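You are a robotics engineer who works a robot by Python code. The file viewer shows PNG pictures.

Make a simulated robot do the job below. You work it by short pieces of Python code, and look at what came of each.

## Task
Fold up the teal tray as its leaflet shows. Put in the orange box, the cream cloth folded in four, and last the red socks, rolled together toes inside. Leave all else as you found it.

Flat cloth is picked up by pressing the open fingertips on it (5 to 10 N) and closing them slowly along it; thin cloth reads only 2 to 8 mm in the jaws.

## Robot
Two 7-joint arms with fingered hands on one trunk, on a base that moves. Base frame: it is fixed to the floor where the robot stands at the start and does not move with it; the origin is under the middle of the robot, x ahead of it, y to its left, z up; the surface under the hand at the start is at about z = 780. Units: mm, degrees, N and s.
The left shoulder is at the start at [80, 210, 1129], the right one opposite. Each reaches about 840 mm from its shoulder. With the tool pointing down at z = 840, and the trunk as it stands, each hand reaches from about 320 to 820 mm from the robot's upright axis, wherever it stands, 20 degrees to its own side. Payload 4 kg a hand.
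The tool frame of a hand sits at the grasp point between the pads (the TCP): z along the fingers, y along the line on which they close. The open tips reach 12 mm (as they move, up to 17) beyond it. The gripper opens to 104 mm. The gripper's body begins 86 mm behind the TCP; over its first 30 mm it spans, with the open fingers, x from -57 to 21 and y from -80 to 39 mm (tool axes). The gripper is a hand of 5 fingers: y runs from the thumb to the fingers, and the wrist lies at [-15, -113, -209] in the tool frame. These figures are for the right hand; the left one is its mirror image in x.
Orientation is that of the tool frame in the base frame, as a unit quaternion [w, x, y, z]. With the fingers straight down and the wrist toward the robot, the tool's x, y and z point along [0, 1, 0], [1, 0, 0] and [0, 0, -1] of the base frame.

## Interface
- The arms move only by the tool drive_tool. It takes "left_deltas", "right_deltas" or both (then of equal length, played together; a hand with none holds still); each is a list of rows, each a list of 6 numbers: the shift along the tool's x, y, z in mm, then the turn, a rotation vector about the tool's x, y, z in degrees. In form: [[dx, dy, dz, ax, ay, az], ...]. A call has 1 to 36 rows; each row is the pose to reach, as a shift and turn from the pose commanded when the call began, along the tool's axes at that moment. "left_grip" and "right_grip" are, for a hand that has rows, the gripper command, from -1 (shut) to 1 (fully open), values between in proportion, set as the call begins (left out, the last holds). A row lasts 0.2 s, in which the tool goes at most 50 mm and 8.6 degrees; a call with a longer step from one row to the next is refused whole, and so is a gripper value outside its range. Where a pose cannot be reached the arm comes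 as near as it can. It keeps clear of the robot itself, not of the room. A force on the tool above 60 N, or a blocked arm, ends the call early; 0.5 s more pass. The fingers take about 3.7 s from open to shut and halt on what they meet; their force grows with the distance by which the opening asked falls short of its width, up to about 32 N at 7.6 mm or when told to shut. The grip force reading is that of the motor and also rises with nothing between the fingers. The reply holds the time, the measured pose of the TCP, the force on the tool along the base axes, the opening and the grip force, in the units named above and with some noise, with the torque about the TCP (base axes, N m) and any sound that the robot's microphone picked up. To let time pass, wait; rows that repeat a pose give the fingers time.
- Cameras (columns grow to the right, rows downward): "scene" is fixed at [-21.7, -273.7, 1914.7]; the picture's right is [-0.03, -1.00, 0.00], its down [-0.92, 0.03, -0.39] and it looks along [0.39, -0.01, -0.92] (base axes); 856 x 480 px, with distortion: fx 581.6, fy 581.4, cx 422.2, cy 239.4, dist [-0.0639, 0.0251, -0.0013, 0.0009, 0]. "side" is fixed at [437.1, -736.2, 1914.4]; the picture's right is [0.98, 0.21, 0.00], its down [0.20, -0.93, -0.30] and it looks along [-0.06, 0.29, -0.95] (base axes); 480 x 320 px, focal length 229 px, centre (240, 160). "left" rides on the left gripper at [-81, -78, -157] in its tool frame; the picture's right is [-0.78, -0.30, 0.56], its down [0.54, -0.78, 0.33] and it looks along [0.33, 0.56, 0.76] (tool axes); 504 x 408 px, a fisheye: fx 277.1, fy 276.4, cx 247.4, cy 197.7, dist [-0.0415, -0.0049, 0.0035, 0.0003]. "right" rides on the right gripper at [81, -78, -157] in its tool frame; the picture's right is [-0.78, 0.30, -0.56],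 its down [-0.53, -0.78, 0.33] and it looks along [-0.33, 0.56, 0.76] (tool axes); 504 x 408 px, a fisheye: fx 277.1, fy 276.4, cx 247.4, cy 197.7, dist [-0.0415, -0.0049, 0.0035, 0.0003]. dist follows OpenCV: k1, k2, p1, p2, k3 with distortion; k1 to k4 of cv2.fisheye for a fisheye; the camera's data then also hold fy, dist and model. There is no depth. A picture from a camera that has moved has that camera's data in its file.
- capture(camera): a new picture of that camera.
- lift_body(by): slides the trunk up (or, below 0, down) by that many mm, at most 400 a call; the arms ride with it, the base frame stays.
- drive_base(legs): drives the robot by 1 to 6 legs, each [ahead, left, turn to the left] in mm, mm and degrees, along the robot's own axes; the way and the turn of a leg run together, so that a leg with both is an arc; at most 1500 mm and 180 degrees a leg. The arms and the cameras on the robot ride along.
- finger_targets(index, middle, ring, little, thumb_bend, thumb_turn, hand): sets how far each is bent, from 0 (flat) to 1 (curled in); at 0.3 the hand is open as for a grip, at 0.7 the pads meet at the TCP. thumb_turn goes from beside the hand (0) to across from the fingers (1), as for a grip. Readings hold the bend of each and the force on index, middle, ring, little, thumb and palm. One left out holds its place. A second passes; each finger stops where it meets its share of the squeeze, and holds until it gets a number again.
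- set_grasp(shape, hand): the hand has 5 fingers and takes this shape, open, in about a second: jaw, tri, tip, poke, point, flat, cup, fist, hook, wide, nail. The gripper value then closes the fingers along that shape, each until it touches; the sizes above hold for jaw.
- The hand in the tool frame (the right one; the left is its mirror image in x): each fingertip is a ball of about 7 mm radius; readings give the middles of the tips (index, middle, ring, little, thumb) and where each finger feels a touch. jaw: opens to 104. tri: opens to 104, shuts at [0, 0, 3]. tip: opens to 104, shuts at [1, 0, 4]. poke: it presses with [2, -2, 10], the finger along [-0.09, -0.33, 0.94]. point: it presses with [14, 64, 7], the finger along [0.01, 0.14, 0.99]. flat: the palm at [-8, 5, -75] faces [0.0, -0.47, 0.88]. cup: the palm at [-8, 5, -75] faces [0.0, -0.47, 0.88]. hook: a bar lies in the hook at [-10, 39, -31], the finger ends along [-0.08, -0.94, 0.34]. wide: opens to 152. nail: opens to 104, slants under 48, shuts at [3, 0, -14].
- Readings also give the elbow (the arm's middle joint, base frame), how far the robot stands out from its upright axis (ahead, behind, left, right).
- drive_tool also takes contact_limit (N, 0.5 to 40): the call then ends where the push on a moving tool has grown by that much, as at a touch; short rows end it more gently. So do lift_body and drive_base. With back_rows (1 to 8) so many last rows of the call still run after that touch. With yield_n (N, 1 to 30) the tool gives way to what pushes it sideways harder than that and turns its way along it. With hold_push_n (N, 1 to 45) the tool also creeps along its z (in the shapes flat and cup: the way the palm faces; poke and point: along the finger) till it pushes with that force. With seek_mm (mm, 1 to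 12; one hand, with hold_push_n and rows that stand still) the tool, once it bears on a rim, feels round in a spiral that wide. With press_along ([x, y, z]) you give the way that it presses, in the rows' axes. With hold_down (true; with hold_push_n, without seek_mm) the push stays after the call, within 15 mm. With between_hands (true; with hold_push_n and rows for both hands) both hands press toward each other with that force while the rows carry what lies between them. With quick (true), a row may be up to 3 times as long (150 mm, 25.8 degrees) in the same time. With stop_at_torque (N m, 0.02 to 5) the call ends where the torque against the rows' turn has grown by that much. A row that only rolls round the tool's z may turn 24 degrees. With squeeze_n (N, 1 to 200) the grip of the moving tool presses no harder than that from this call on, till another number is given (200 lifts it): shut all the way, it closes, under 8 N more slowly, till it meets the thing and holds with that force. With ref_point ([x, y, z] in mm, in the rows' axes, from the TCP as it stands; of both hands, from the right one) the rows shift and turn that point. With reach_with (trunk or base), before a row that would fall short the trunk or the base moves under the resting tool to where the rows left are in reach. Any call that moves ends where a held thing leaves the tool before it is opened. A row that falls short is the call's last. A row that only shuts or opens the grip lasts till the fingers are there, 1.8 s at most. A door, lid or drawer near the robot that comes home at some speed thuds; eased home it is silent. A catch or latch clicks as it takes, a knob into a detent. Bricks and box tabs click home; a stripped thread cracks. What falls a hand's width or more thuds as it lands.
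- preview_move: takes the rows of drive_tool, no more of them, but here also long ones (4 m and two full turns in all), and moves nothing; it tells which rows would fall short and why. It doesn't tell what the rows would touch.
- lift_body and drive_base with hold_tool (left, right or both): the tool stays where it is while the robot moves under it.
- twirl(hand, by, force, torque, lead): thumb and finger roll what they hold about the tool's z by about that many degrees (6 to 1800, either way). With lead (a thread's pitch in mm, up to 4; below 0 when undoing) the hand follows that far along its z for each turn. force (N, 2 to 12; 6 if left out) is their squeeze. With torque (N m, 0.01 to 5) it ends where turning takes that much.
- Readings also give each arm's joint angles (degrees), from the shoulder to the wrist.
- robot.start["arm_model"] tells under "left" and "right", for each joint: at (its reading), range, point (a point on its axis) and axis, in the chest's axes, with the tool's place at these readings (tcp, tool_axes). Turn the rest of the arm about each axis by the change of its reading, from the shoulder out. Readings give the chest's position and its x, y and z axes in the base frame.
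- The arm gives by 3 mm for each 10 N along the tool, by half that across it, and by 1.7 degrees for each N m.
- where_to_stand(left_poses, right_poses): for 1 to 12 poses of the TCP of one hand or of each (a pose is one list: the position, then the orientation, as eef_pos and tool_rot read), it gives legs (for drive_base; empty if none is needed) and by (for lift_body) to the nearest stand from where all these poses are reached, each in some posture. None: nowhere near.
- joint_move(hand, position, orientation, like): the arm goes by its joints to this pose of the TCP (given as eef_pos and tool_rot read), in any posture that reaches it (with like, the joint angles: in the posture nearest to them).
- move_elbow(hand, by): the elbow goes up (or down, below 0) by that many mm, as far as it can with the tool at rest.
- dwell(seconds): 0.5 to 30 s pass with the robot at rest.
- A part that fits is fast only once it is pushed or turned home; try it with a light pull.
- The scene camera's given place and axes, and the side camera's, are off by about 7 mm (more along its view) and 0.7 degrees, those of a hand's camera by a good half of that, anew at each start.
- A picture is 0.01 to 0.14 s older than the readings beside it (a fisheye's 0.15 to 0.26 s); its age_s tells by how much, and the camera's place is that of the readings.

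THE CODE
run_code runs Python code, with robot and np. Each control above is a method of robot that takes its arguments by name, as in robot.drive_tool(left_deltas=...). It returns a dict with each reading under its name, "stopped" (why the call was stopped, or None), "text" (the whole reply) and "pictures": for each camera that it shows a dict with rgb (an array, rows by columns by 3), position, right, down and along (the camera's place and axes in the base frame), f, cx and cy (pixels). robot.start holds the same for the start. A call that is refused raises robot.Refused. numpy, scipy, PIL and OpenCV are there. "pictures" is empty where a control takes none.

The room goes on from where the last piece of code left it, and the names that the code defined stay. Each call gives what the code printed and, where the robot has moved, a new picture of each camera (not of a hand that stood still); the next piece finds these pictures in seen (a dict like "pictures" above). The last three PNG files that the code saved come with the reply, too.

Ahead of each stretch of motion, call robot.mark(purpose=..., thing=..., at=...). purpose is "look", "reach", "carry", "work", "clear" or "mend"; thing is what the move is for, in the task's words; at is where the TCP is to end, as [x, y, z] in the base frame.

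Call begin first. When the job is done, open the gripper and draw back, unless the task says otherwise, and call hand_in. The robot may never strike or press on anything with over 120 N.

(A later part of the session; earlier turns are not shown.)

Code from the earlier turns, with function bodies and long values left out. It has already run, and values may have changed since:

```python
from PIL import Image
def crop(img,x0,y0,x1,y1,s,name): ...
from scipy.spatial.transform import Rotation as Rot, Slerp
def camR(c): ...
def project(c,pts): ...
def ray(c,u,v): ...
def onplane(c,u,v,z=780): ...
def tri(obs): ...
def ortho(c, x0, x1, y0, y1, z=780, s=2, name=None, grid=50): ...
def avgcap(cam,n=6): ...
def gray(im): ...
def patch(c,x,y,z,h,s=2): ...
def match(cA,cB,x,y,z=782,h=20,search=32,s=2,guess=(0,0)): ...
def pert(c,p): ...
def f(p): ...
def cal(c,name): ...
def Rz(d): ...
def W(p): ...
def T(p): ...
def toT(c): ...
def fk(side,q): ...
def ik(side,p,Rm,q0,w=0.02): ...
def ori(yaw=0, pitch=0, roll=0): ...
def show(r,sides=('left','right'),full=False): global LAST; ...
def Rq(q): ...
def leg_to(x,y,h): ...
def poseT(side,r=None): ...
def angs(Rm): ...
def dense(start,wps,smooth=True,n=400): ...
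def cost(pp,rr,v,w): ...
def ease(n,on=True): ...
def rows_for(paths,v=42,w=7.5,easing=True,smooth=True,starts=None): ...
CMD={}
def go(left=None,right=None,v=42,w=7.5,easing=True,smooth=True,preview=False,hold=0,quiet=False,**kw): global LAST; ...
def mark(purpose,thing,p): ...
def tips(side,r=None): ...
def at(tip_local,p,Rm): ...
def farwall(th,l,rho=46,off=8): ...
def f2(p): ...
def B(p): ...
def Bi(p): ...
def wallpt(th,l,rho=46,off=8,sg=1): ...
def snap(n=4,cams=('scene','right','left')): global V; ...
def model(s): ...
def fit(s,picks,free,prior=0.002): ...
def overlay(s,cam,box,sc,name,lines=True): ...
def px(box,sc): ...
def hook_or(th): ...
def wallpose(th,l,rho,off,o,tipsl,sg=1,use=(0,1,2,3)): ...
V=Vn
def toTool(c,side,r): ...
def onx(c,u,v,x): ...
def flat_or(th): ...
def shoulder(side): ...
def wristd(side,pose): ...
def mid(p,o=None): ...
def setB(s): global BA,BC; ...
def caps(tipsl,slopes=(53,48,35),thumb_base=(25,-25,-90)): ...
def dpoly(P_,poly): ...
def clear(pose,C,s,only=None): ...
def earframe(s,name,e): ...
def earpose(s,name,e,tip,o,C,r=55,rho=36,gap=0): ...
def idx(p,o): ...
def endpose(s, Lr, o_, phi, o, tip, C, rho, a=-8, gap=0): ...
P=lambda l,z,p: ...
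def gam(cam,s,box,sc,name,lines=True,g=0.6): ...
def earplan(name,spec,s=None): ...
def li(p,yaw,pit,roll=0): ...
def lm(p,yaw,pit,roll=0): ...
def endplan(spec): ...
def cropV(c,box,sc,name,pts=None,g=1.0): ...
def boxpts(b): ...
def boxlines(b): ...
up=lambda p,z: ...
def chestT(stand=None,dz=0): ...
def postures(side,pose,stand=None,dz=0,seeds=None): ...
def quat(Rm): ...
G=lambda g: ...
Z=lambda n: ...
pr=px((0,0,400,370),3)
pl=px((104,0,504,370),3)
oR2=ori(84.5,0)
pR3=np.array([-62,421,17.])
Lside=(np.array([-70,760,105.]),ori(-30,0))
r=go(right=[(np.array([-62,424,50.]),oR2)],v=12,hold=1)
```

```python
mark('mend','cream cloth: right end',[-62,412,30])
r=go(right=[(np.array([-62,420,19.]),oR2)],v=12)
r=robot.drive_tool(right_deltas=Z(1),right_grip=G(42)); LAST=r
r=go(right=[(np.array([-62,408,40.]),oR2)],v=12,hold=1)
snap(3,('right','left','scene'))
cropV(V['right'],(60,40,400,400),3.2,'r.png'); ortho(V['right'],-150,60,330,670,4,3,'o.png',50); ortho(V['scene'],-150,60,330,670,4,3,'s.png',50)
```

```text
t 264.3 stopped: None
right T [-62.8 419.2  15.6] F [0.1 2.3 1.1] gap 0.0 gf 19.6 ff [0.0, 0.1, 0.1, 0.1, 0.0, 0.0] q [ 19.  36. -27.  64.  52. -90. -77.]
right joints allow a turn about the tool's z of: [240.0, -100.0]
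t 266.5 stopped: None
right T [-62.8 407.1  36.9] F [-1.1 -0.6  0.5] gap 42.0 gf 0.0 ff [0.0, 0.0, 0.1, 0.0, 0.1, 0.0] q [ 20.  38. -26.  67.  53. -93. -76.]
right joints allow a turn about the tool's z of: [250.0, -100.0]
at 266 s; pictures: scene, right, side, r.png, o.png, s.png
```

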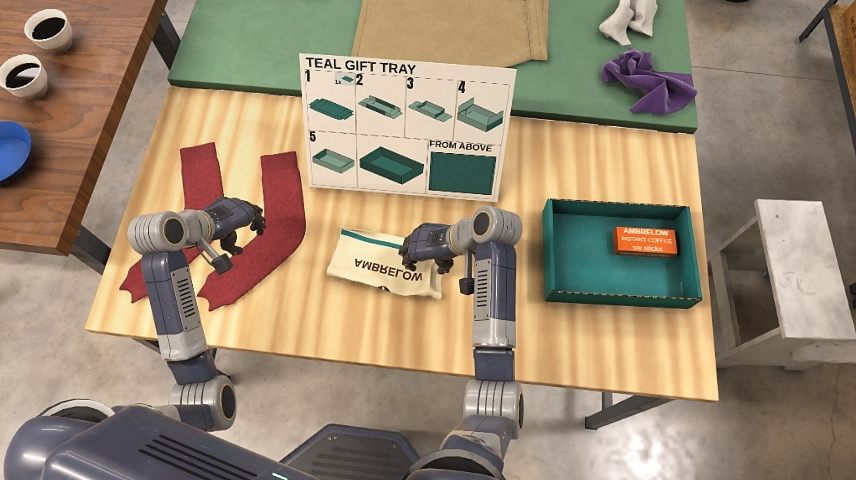

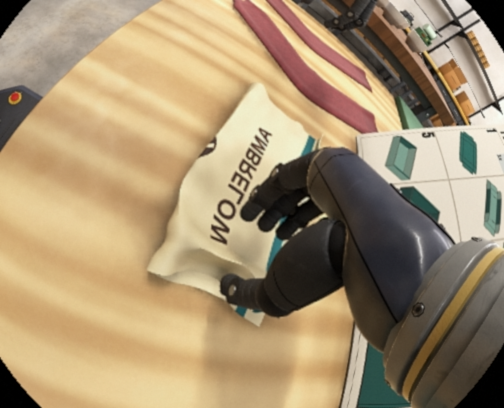

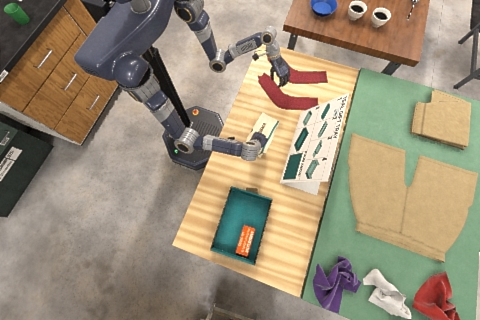

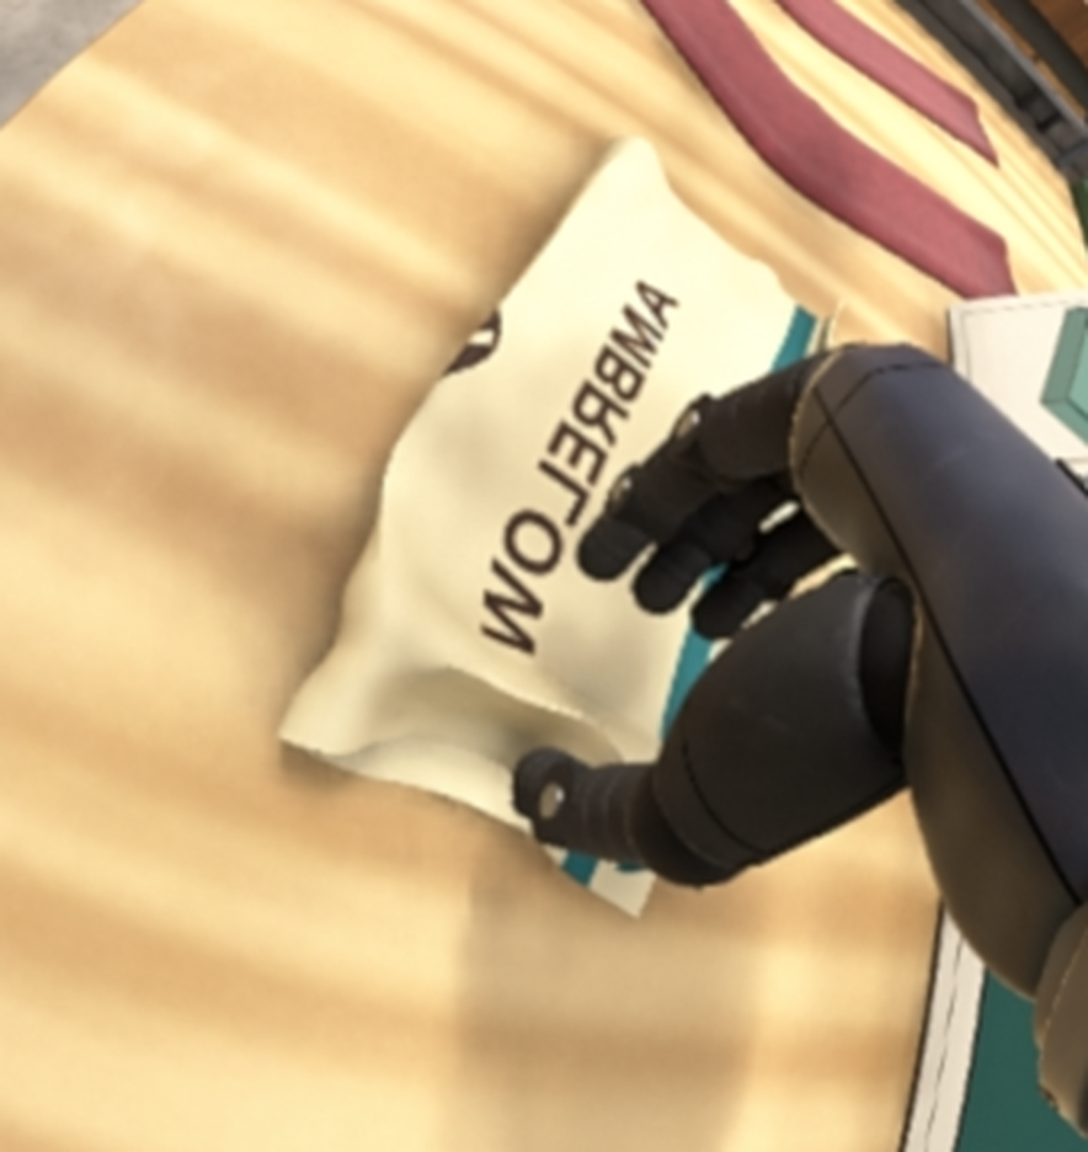

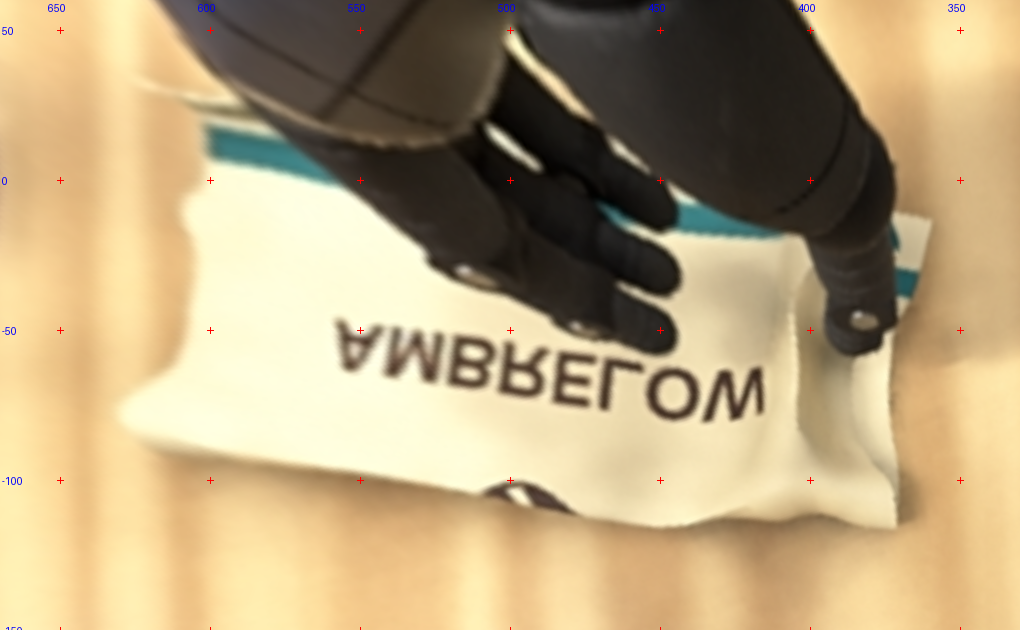

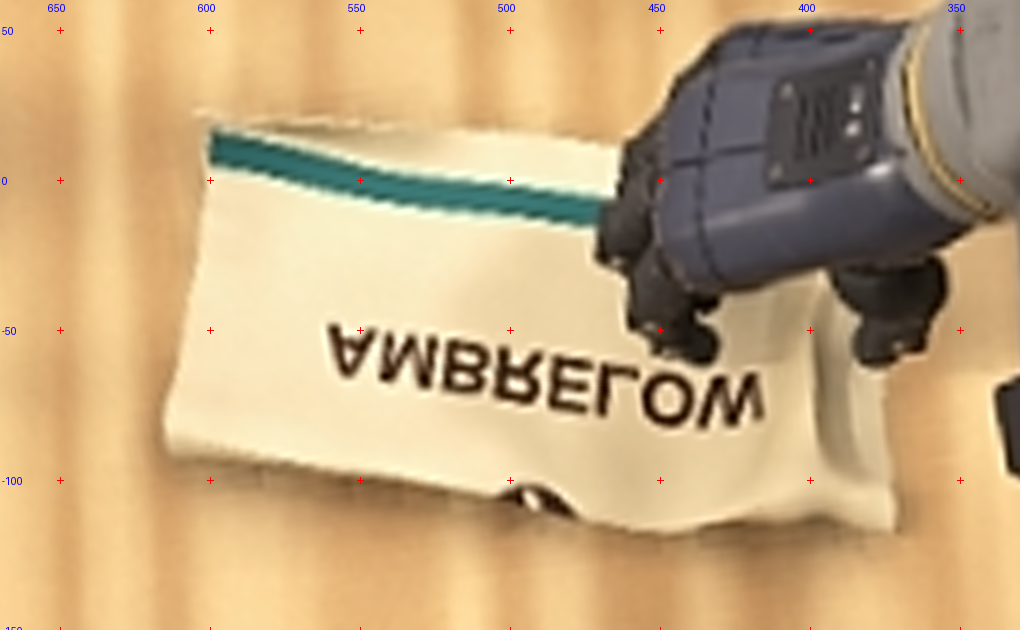

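```python
import inspect
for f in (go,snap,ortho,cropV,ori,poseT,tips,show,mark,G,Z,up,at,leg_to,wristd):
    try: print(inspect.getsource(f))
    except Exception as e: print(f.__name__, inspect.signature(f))
snap(3)
print(poseT('right'),poseT('left'))
ortho('scene',-200,120,300,700,2,2.5,'o1.png',20)
from PIL import Image
Image.fromarray(V['right']['rgb'].astype(np.uint8)).resize((1008,816)).save('r.png')
Image.fromarray(V['left']['rgb'].astype(np.uint8)).resize((1008,816)).save('l.png')
```

```text
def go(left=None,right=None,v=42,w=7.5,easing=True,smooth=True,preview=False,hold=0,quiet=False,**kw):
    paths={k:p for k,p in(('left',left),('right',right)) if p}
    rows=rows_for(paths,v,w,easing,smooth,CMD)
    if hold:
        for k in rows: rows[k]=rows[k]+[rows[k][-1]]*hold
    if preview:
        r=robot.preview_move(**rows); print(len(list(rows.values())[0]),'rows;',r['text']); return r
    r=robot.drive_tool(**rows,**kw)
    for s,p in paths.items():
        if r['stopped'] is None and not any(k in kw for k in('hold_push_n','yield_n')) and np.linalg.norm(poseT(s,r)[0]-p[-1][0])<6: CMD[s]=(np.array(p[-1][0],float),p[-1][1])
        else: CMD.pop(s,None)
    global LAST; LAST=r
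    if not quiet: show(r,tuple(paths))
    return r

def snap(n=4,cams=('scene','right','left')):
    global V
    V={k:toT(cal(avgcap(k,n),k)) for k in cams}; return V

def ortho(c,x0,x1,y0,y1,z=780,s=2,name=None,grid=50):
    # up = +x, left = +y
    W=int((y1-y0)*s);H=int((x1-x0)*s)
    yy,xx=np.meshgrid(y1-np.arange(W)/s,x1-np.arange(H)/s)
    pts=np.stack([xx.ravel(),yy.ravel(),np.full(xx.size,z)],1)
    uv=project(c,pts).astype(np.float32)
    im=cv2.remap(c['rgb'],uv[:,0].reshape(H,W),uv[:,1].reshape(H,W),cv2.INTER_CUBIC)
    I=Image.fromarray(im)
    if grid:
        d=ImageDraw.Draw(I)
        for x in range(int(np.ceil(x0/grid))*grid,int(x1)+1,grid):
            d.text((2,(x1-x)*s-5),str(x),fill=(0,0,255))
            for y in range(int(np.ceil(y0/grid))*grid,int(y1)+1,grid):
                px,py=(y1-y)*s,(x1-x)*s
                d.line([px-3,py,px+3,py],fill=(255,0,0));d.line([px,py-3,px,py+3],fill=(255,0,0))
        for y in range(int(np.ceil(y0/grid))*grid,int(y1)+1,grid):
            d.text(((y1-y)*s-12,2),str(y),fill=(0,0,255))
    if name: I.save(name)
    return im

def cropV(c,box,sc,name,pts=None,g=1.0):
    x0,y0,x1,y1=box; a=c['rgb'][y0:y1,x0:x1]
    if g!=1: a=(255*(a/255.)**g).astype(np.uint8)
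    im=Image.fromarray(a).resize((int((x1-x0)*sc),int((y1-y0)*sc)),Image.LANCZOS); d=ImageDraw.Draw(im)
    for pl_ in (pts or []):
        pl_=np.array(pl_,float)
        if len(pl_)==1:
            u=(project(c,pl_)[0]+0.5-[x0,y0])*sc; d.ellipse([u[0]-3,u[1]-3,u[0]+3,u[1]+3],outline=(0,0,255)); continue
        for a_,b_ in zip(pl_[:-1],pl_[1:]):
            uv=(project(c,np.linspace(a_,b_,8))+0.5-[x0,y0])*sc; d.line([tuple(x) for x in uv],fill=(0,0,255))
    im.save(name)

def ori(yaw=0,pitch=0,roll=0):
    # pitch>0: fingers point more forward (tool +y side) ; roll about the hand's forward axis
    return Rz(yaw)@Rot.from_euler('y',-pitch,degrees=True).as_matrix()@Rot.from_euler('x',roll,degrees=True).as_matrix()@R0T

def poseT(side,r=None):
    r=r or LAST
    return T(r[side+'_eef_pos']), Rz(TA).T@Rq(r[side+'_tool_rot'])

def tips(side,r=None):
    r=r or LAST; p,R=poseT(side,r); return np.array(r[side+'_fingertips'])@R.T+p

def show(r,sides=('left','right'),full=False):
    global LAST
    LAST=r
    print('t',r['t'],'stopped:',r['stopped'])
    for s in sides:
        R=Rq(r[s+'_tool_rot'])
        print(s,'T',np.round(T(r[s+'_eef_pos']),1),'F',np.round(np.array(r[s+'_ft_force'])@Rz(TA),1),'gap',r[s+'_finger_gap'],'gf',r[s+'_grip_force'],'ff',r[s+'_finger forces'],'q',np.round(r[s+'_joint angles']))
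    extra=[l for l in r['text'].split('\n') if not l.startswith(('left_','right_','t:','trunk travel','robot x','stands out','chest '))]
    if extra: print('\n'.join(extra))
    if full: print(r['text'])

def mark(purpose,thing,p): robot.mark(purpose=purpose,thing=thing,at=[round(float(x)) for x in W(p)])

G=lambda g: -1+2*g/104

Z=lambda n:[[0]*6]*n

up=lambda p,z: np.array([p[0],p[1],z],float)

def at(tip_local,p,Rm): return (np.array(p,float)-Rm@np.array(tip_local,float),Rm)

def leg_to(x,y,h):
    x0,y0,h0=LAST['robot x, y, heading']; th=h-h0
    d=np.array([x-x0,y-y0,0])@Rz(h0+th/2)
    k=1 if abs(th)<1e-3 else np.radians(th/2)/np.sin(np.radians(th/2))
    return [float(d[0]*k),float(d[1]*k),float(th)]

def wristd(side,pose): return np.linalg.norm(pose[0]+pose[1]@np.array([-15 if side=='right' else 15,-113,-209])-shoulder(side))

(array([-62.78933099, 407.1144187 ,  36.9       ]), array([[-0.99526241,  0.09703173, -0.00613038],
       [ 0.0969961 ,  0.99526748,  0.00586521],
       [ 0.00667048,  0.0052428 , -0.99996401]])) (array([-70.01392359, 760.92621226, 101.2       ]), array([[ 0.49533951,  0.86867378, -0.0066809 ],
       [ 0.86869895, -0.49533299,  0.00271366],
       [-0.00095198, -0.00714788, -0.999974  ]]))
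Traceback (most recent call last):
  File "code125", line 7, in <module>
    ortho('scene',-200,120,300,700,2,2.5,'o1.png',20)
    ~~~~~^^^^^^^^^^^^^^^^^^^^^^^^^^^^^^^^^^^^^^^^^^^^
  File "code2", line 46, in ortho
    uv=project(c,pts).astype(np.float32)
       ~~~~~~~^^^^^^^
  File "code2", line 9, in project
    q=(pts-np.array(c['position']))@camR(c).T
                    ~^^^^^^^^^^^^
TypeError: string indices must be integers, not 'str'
at 266 s; pictures: none, as the robot has not moved
```

```python
ortho(V['scene'],-200,120,300,700,2,2.5,'o1.png',20)
Image.fromarray(V['right']['rgb'].astype(np.uint8)).resize((1008,816)).save('r.png')
Image.fromarray(V['left']['rgb'].astype(np.uint8)).resize((1008,816)).save('l.png')
```

```text
at 266 s; pictures: o1.png, r.png, l.png
```

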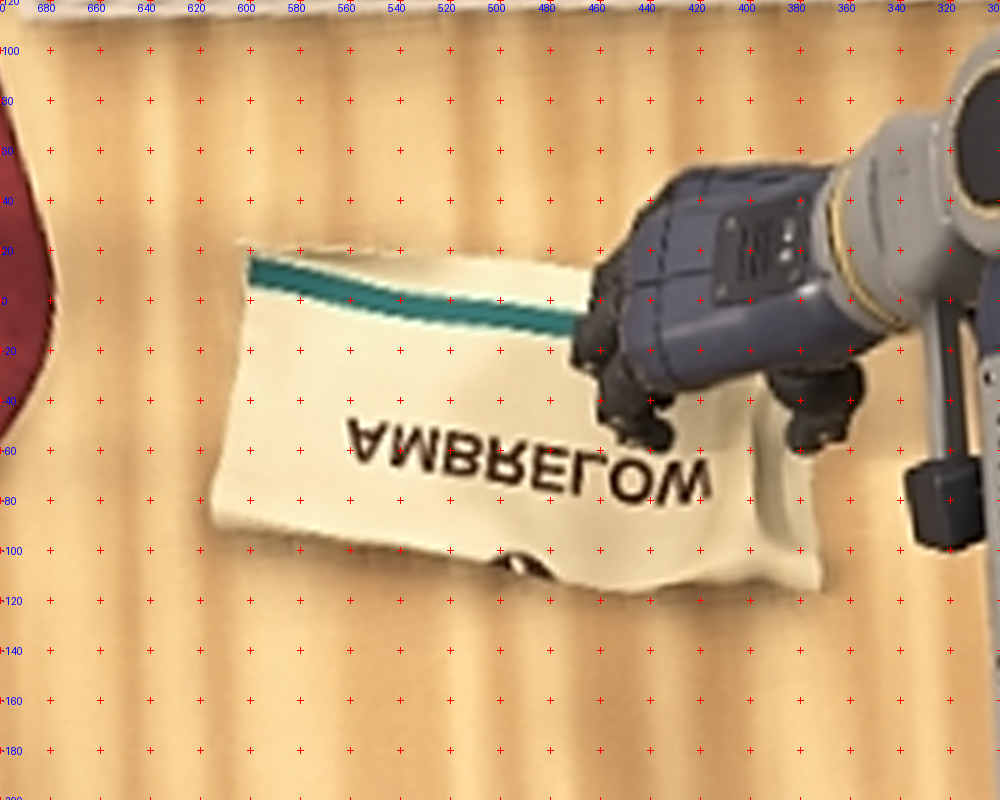

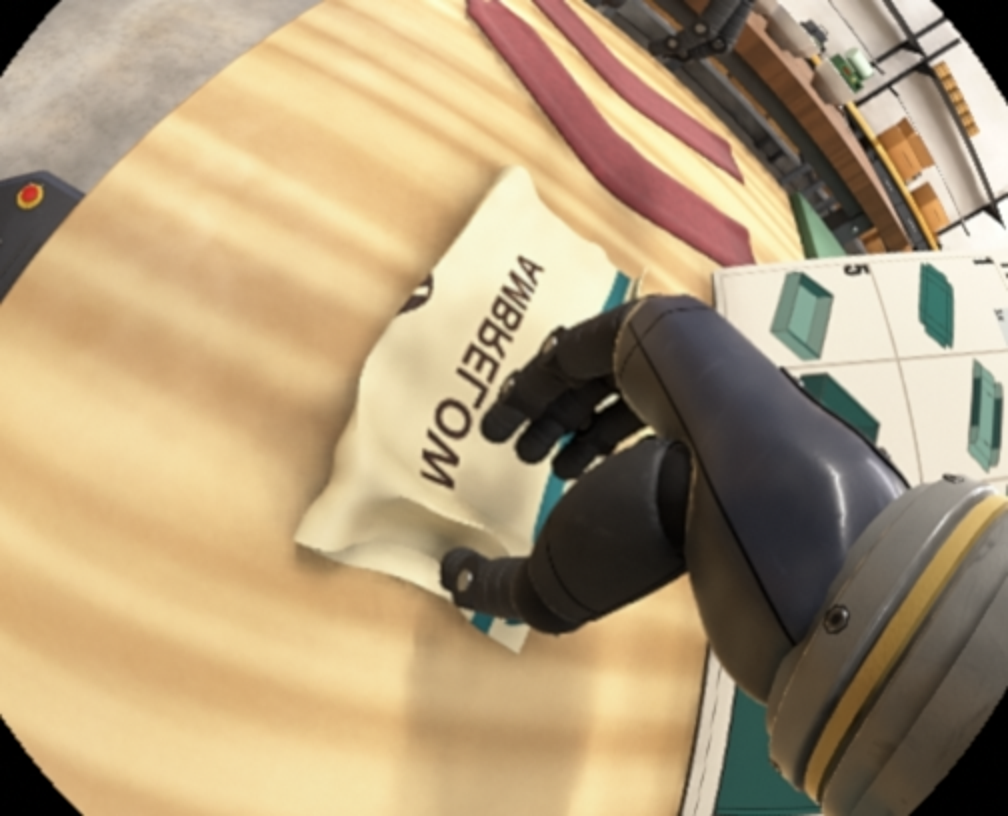

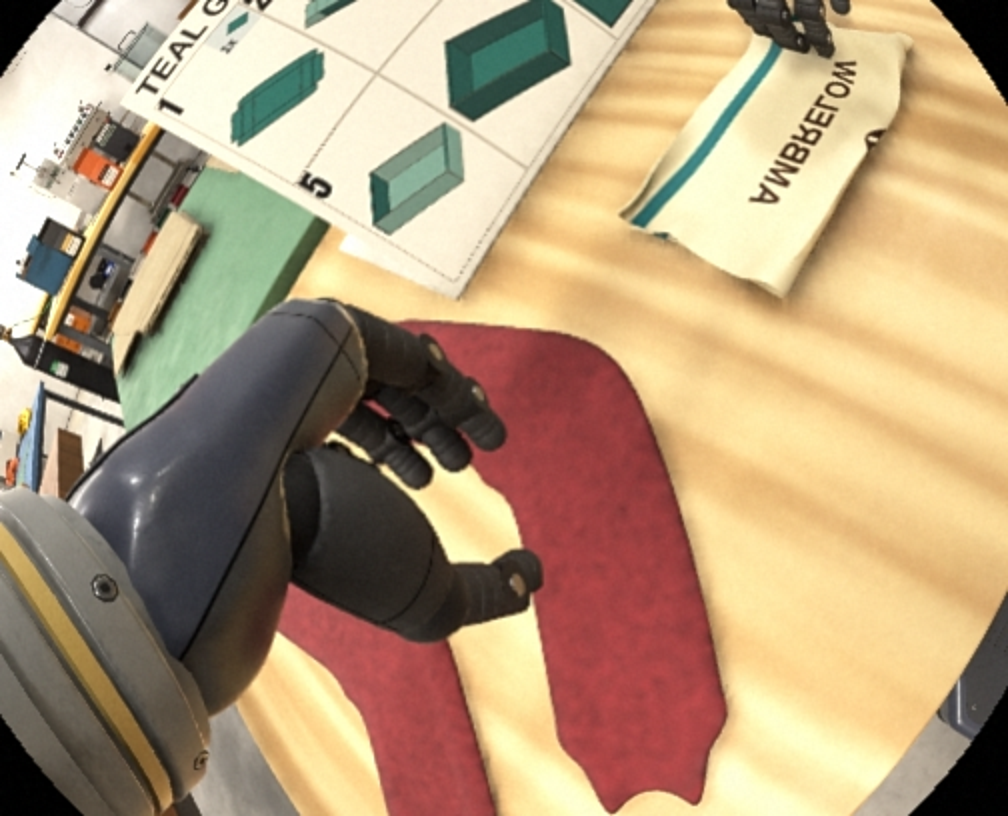

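```python
print(np.round(tips('right'),1))
pts=[[[a,l,2]] for a in(-110,-90,-70,-50,-30,-10) for l in(360,380,400)]
cropV(V['right'],(130,220,300,350),6,'r.png',pts)
cropV(V['right'],(130,220,300,350),6,'r2.png',None,1.8)
ortho(V['right'],-140,40,330,450,2,6,'o1.png',10)
```

```text
[[-65.9 435.8  33.9]
 [-48.5 435.2  33.1]
 [-33.1 431.7  37. ]
 [-16.3 434.1  48.7]
 [-65.2 378.1  33.6]]
at 266 s; pictures: r.png, r2.png, o1.png
```

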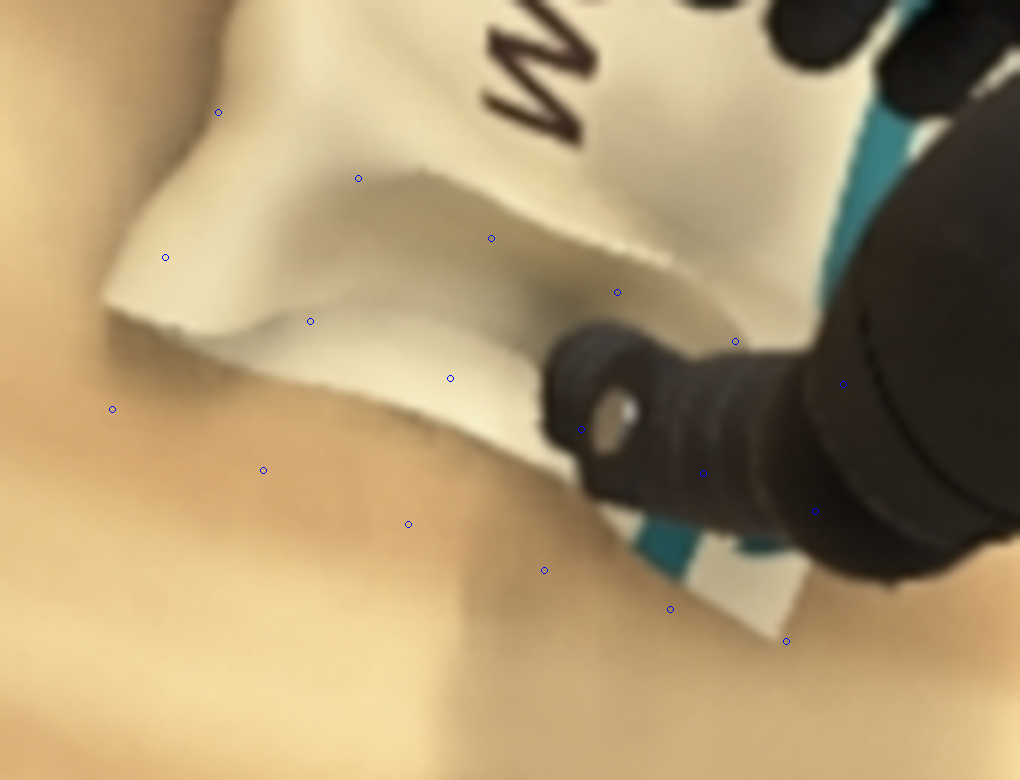

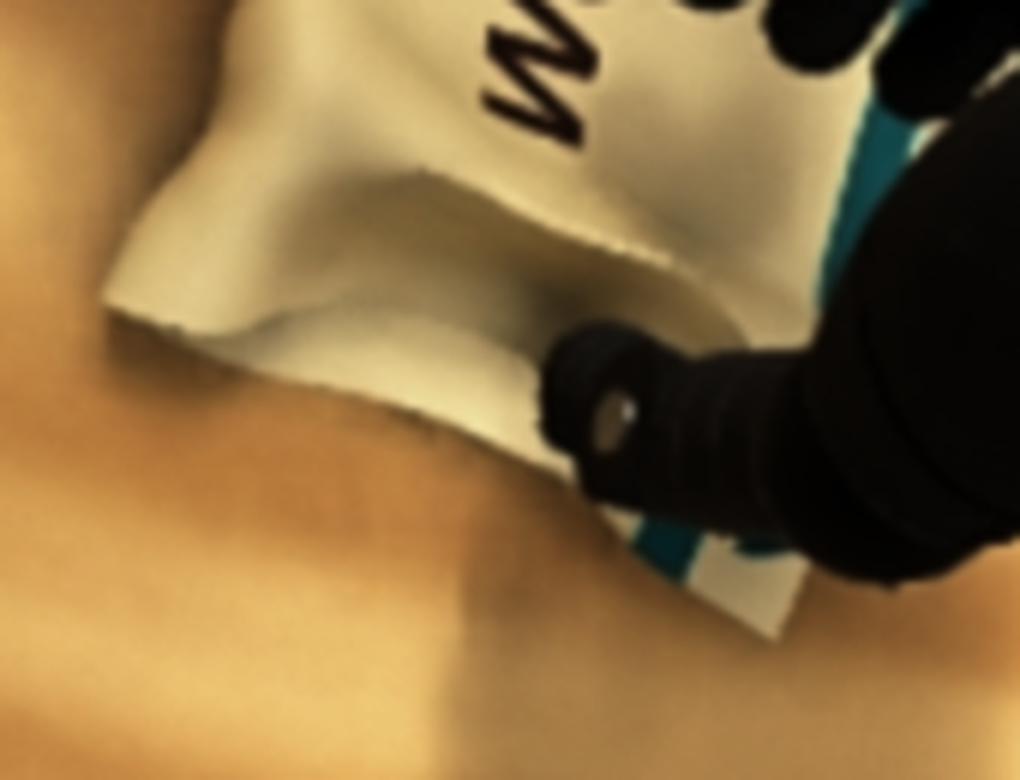

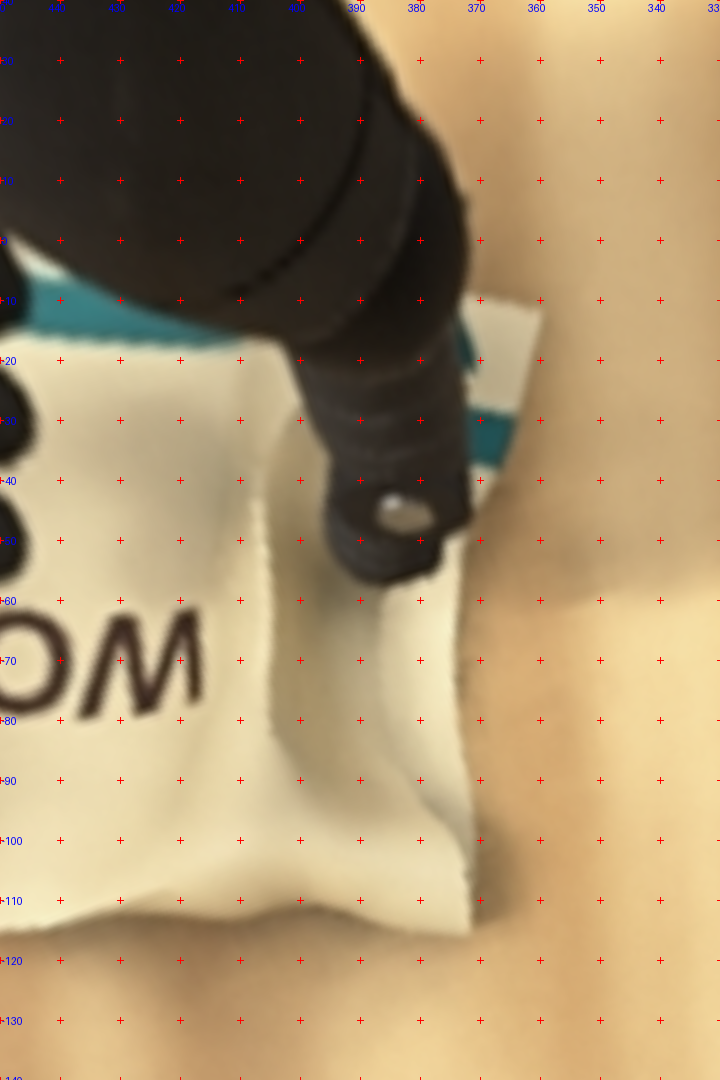

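```python
oP=ori(84.5,2.5)
mark('reach','cream cloth',[-63,393,13])
r=go(right=[([-63,393.5,26],oP),([-63,393.5,15],oP)],v=14)
r=robot.drive_tool(right_deltas=Z(5),hold_push_n=11); CMD.pop('right',None); show(r,('right',))
print(np.round(tips('right'),1))
snap(3)
cropV(V['right'],(130,200,330,350),5,'r.png',None,0.8)
```

```text
t 267.3 stopped: None
right T [-63.5 392.8  13.3] F [-1.7  1.3  6.5] gap 42.1 gf 0.1 ff [0.0, 0.0, 0.1, 0.1, 5.0, 0.0] q [ 22.  36. -25.  62.  54. -92. -82.]
right joints allow a turn about the tool's z of: [250.0, -100.0]
t 268.5 stopped: None
right T [-63.4 392.5  12.9] F [-2.2  1.4 11.1] gap 42.6 gf 0.0 ff [0.0, 0.1, 0.0, 0.0, 9.3, 0.0] q [ 22.  36. -25.  62.  54. -91. -82.]
right joints allow a turn about the tool's z of: [250.0, -100.0]
[[-66.5 421.2  10.9]
 [-49.1 420.6  10.1]
 [-33.7 417.   14. ]
 [-16.9 418.9  25.8]
 [-65.9 363.6   8.6]]
at 269 s; pictures: scene, right, side, r.png
```

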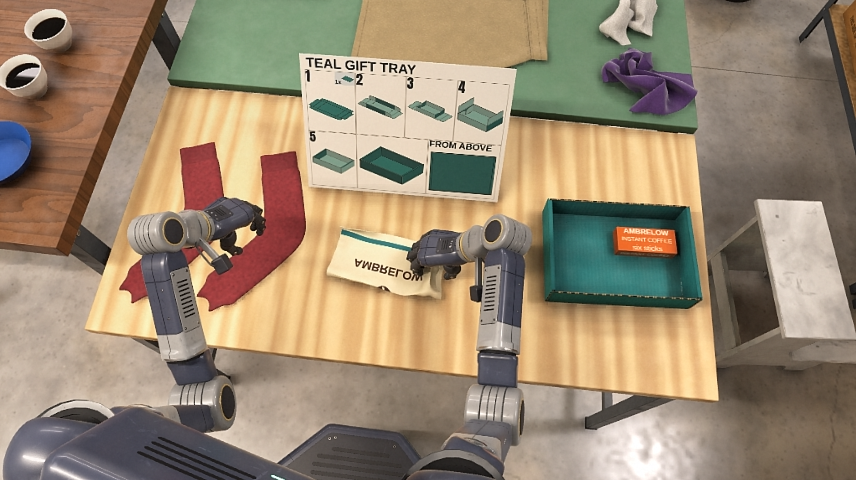

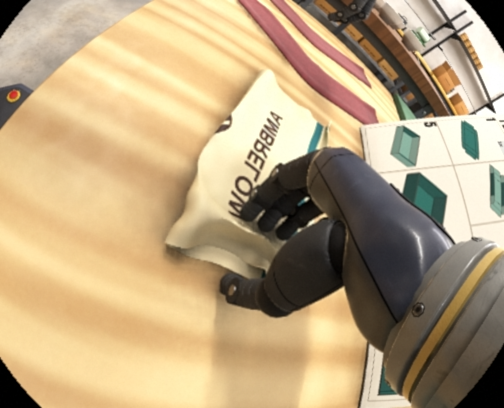

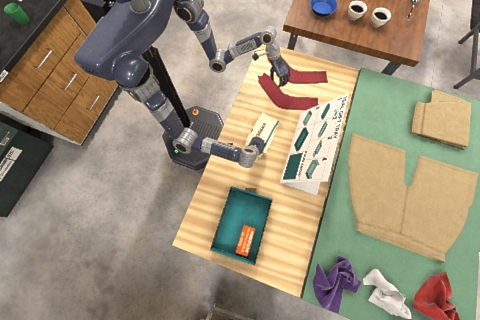

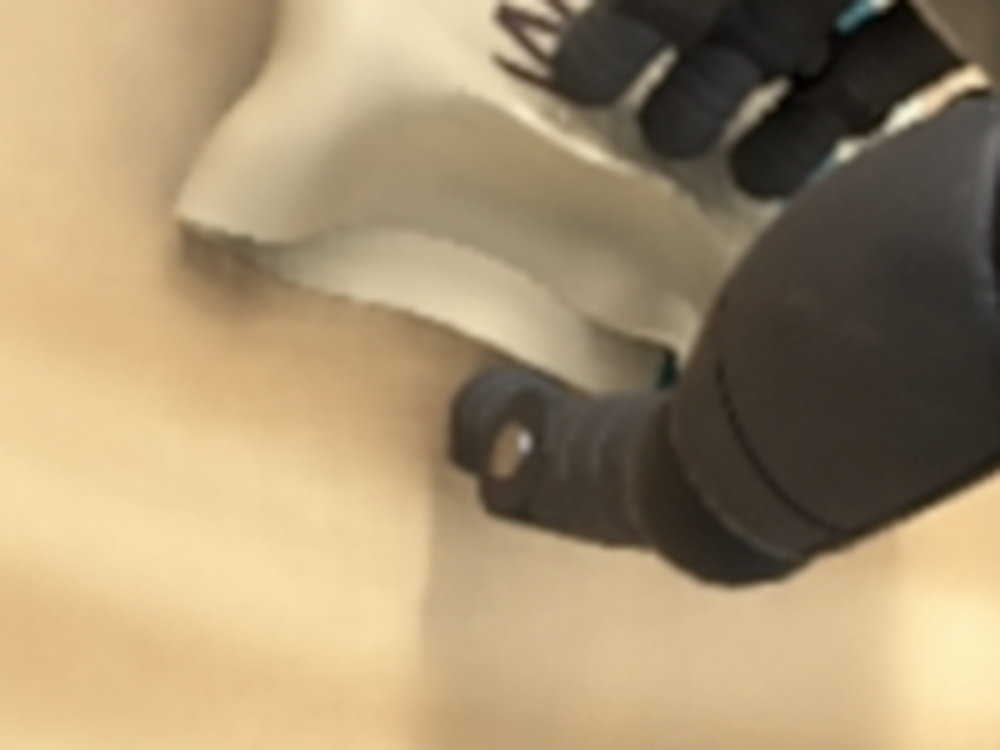

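```python
mark('work','cream cloth',[-63,390,13])
rv=Rot.from_matrix(ori(84.5,2.5).T@ori(84.5,1.0)).as_rotvec(degrees=True); print(rv)
r=robot.drive_tool(right_deltas=[[0,0,0,*rv]]*4,hold_push_n=12); show(r,('right',))
print(np.round(tips('right'),1))
th=r['right_finger forces'][4]
if 1.5<th<8.5:
    r=robot.drive_tool(right_deltas=Z(11),hold_push_n=12,right_grip=-1,squeeze_n=7); show(r,('right',))
    print(np.round(tips('right'),1))
snap(3)
cropV(V['right'],(130,180,330,330),5,'r.png',None,0.8)
```

```text
[1.5 0.  0. ]
t 269.5 stopped: None
right T [-63.3 392.9  12.7] F [-0.2  1.6 13.3] gap 40.8 gf 0.0 ff [0.0, 0.0, 0.0, 0.0, 10.9, 0.1] q [ 22.  36. -26.  63.  52. -91. -81.]
right joints allow a turn about the tool's z of: [250.0, -100.0]
[[-66.3 421.6   9.9]
 [-49.9 419.7   9.4]
 [-33.5 417.4  13.3]
 [-16.8 419.6  25.1]
 [-65.6 363.8   7.9]]
at 271 s; pictures: scene, side, r.png
```

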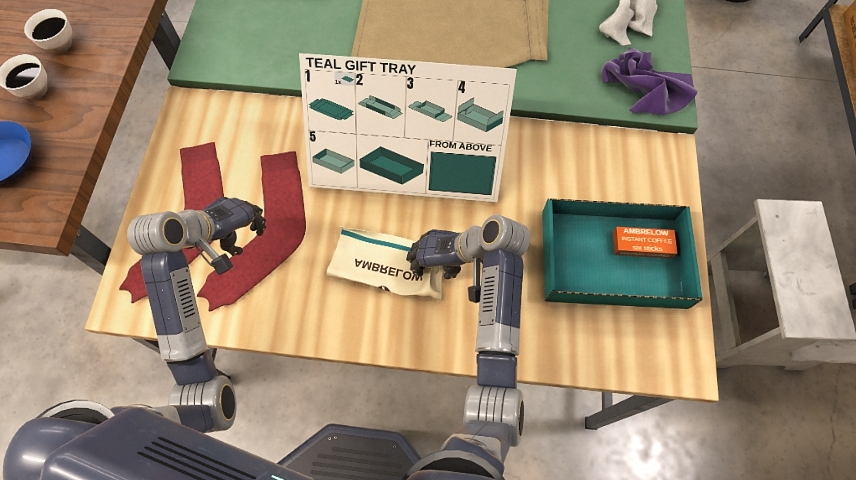

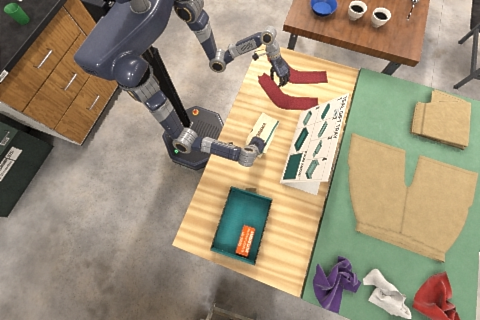

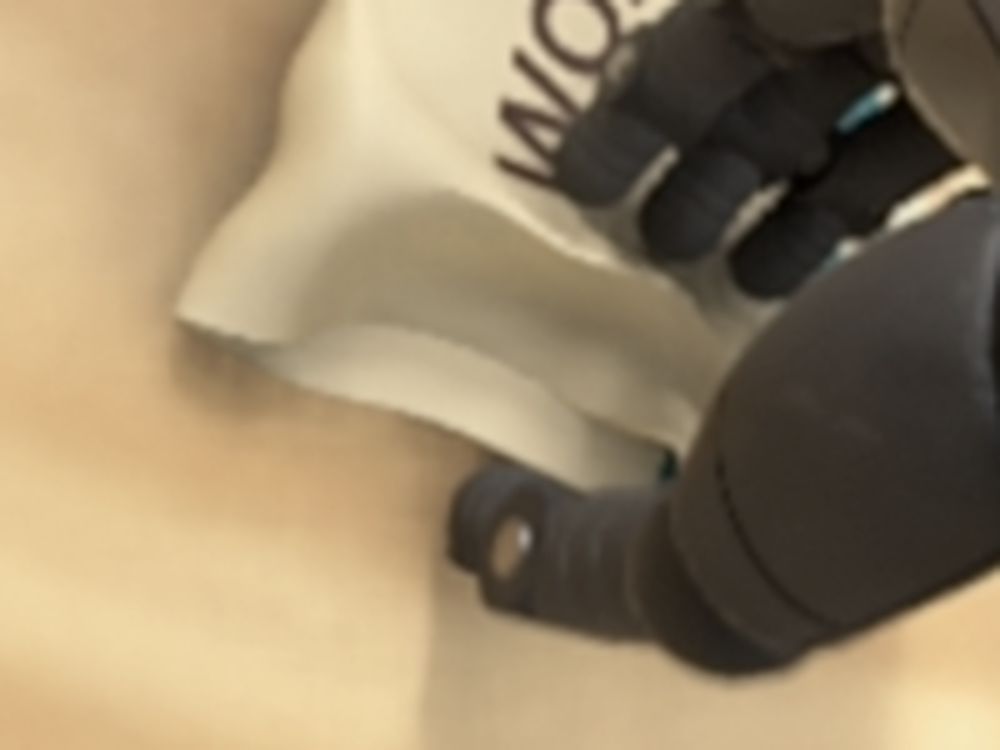

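```python
print(angs(poseT('right')[1]) if 'angs' in globals() else '')
r=robot.drive_tool(right_deltas=[[0,0,0,2.2,0,0]]*4,hold_push_n=12); show(r,('right',))
print(np.round(tips('right'),1), angs(poseT('right')[1]))
th=r['right_finger forces'][4]
if 1.5<th<8.5:
    r=robot.drive_tool(right_deltas=Z(11),hold_push_n=12,right_grip=-1,squeeze_n=7); show(r,('right',))
    print(np.round(tips('right'),1))
snap(3)
cropV(V['right'],(130,180,330,330),5,'r.png',None,0.8)
```

```text
[84.20611627  0.82367349 -0.13043647]
t 272.5 stopped: None
right T [-63.  393.4  12.6] F [-1.4  0.3 11. ] gap 42.4 gf 0.2 ff [0.0, 0.0, 0.0, 0.1, 0.0, 0.0] q [ 22.  36. -26.  64.  52. -91. -80.]
right joints allow a turn about the tool's z of: [250.0, -100.0]
[[-66.  422.    9.2]
 [-49.6 420.1   8.7]
 [-33.1 417.9  12.5]
 [-16.4 420.3  24.3]
 [-66.2 363.7   9.8]] [84.20495869 -0.45484134 -0.05542494]
at 273 s; pictures: scene, side, r.png
```

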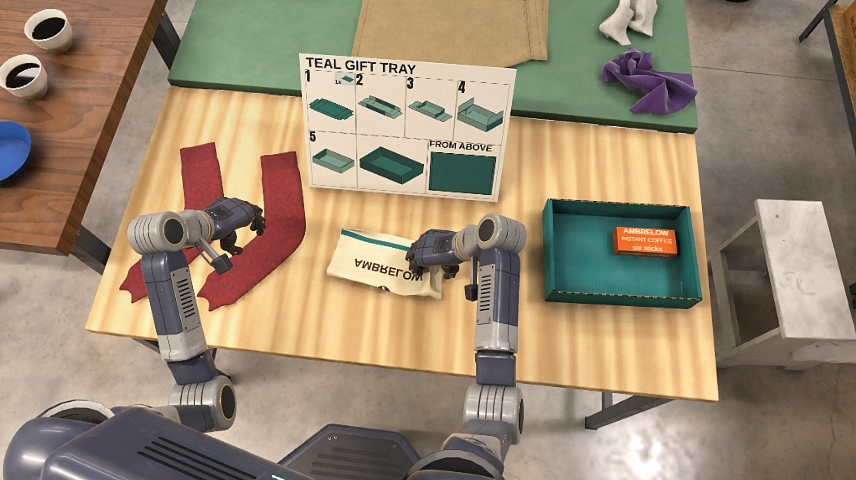

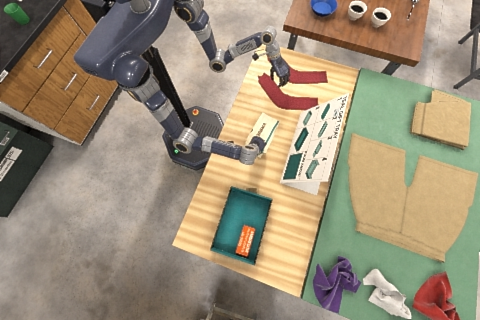

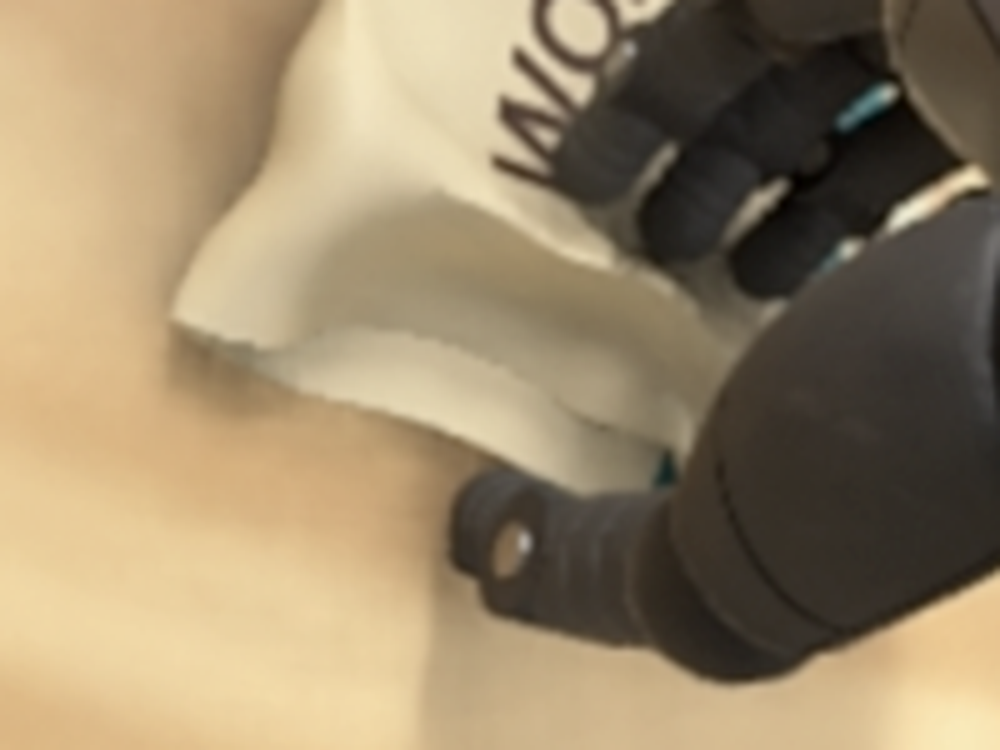

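```python
r=robot.drive_tool(right_deltas=[[0,0,0,-1.3,0,0]]*12,hold_push_n=12,right_grip=-1,squeeze_n=7); show(r,('right',))
print(np.round(tips('right'),1), angs(poseT('right')[1]))
snap(3)
cropV(V['right'],(130,180,330,330),5,'r.png',None,0.8)
```

```text
t 275.1 stopped: None
right T [-62.8 392.9  12.4] F [-1.9  0.1 11.7] gap 0.8 gf 7.0 ff [0.0, 0.0, 0.0, 0.1, 2.7, 0.0] q [ 22.  36. -26.  63.  52. -91. -81.]
right joints allow a turn about the tool's z of: [250.0, -100.0]
[[-66.9 405.3   8. ]
 [-50.5 400.    8.6]
 [-35.3 395.8  12.5]
 [-20.  396.4  24.4]
 [-64.9 388.4   9.5]] [84.0917039   0.35501592 -0.07178261]
at 275 s; pictures: scene, right, side, r.png
```

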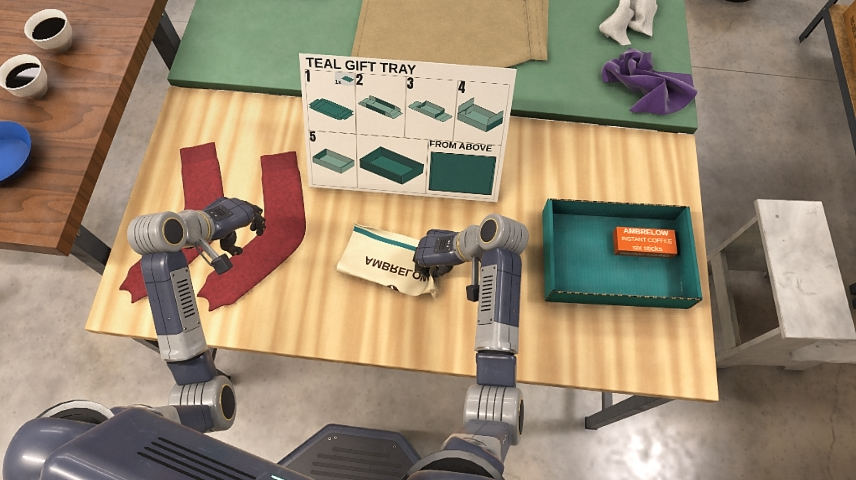

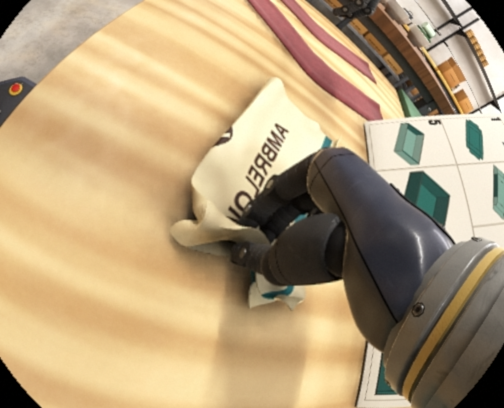

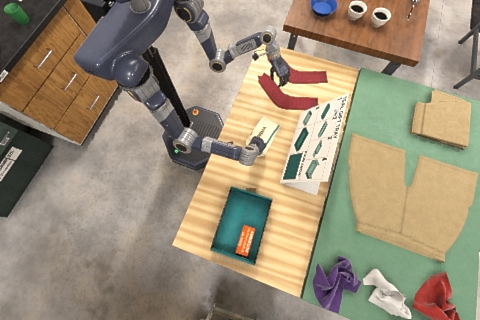

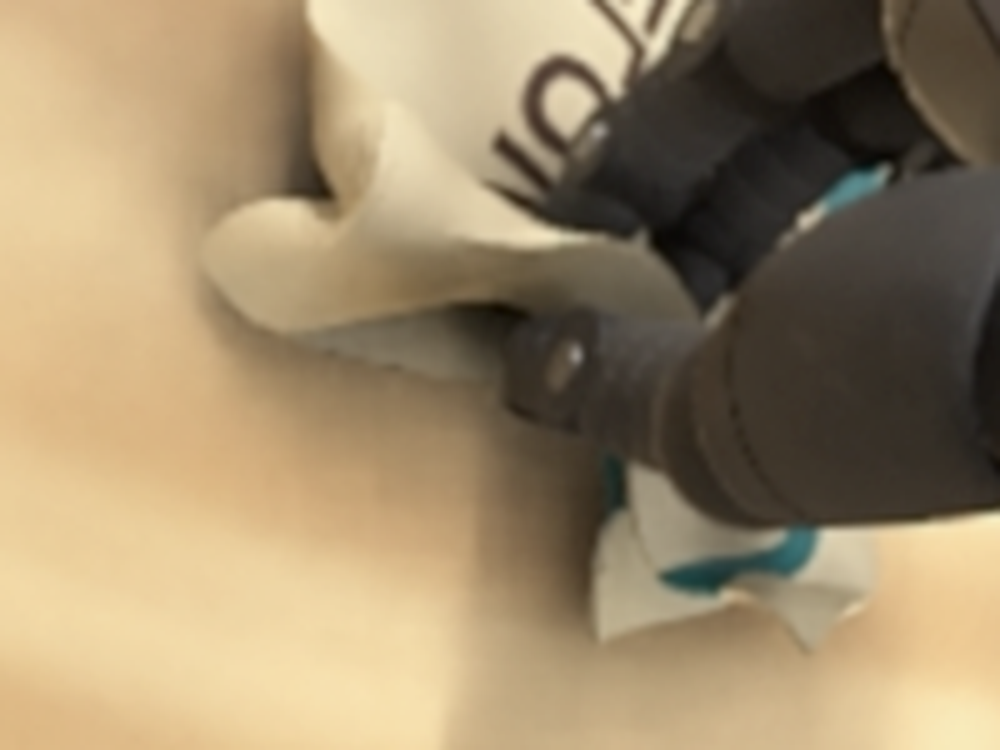

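```python
r=robot.drive_tool(right_deltas=[[0,0,-1,0,0,0],[0,0,-2,0,0,0],[0,0,-2.5,0,0,0]],right_grip=-1,squeeze_n=20); show(r,('right',))
CMD.pop('right',None)
r=go(right=[([-63,394,28],ori(84,0)),([-62.5,400,48],ori(83,0))],v=12)
print(np.round(tips('right'),1))
snap(3)
cropV(V['right'],(110,120,350,330),4,'r.png',None,0.8)
ortho(V['scene'],-200,120,300,700,2,2.5,'o1.png',20)
cropV(V['left'],(290,0,490,170),5,'l.png',None,1.2)
```

```text
t 275.8 stopped: None
right T [-62.9 393.2  12.2] F [-1.8  0.3  7.4] gap 1.3 gf 20.0 ff [0.0, 0.1, 0.0, 0.0, 0.0, 0.1] q [ 22.  36. -26.  64.  52. -91. -81.]
right joints allow a turn about the tool's z of: [250.0, -100.0]
t 277.3 stopped: None
right T [-63.3 399.9  44.6] F [-2.3  1.2 -1.6] gap 1.1 gf 20.0 ff [0.1, 0.0, 0.0, 0.1, 0.1, 0.1] q [ 21.  38. -25.  68.  52. -95. -75.]
right joints allow a turn about the tool's z of: [250.0, -110.0]
[[-66.5 412.4  41.2]
 [-51.3 405.9  40.4]
 [-35.8 402.4  44.5]
 [-20.4 402.9  56.3]
 [-64.9 395.7  41.5]]
at 277 s; pictures: scene, right, side, r.png, o1.png, l.png
```

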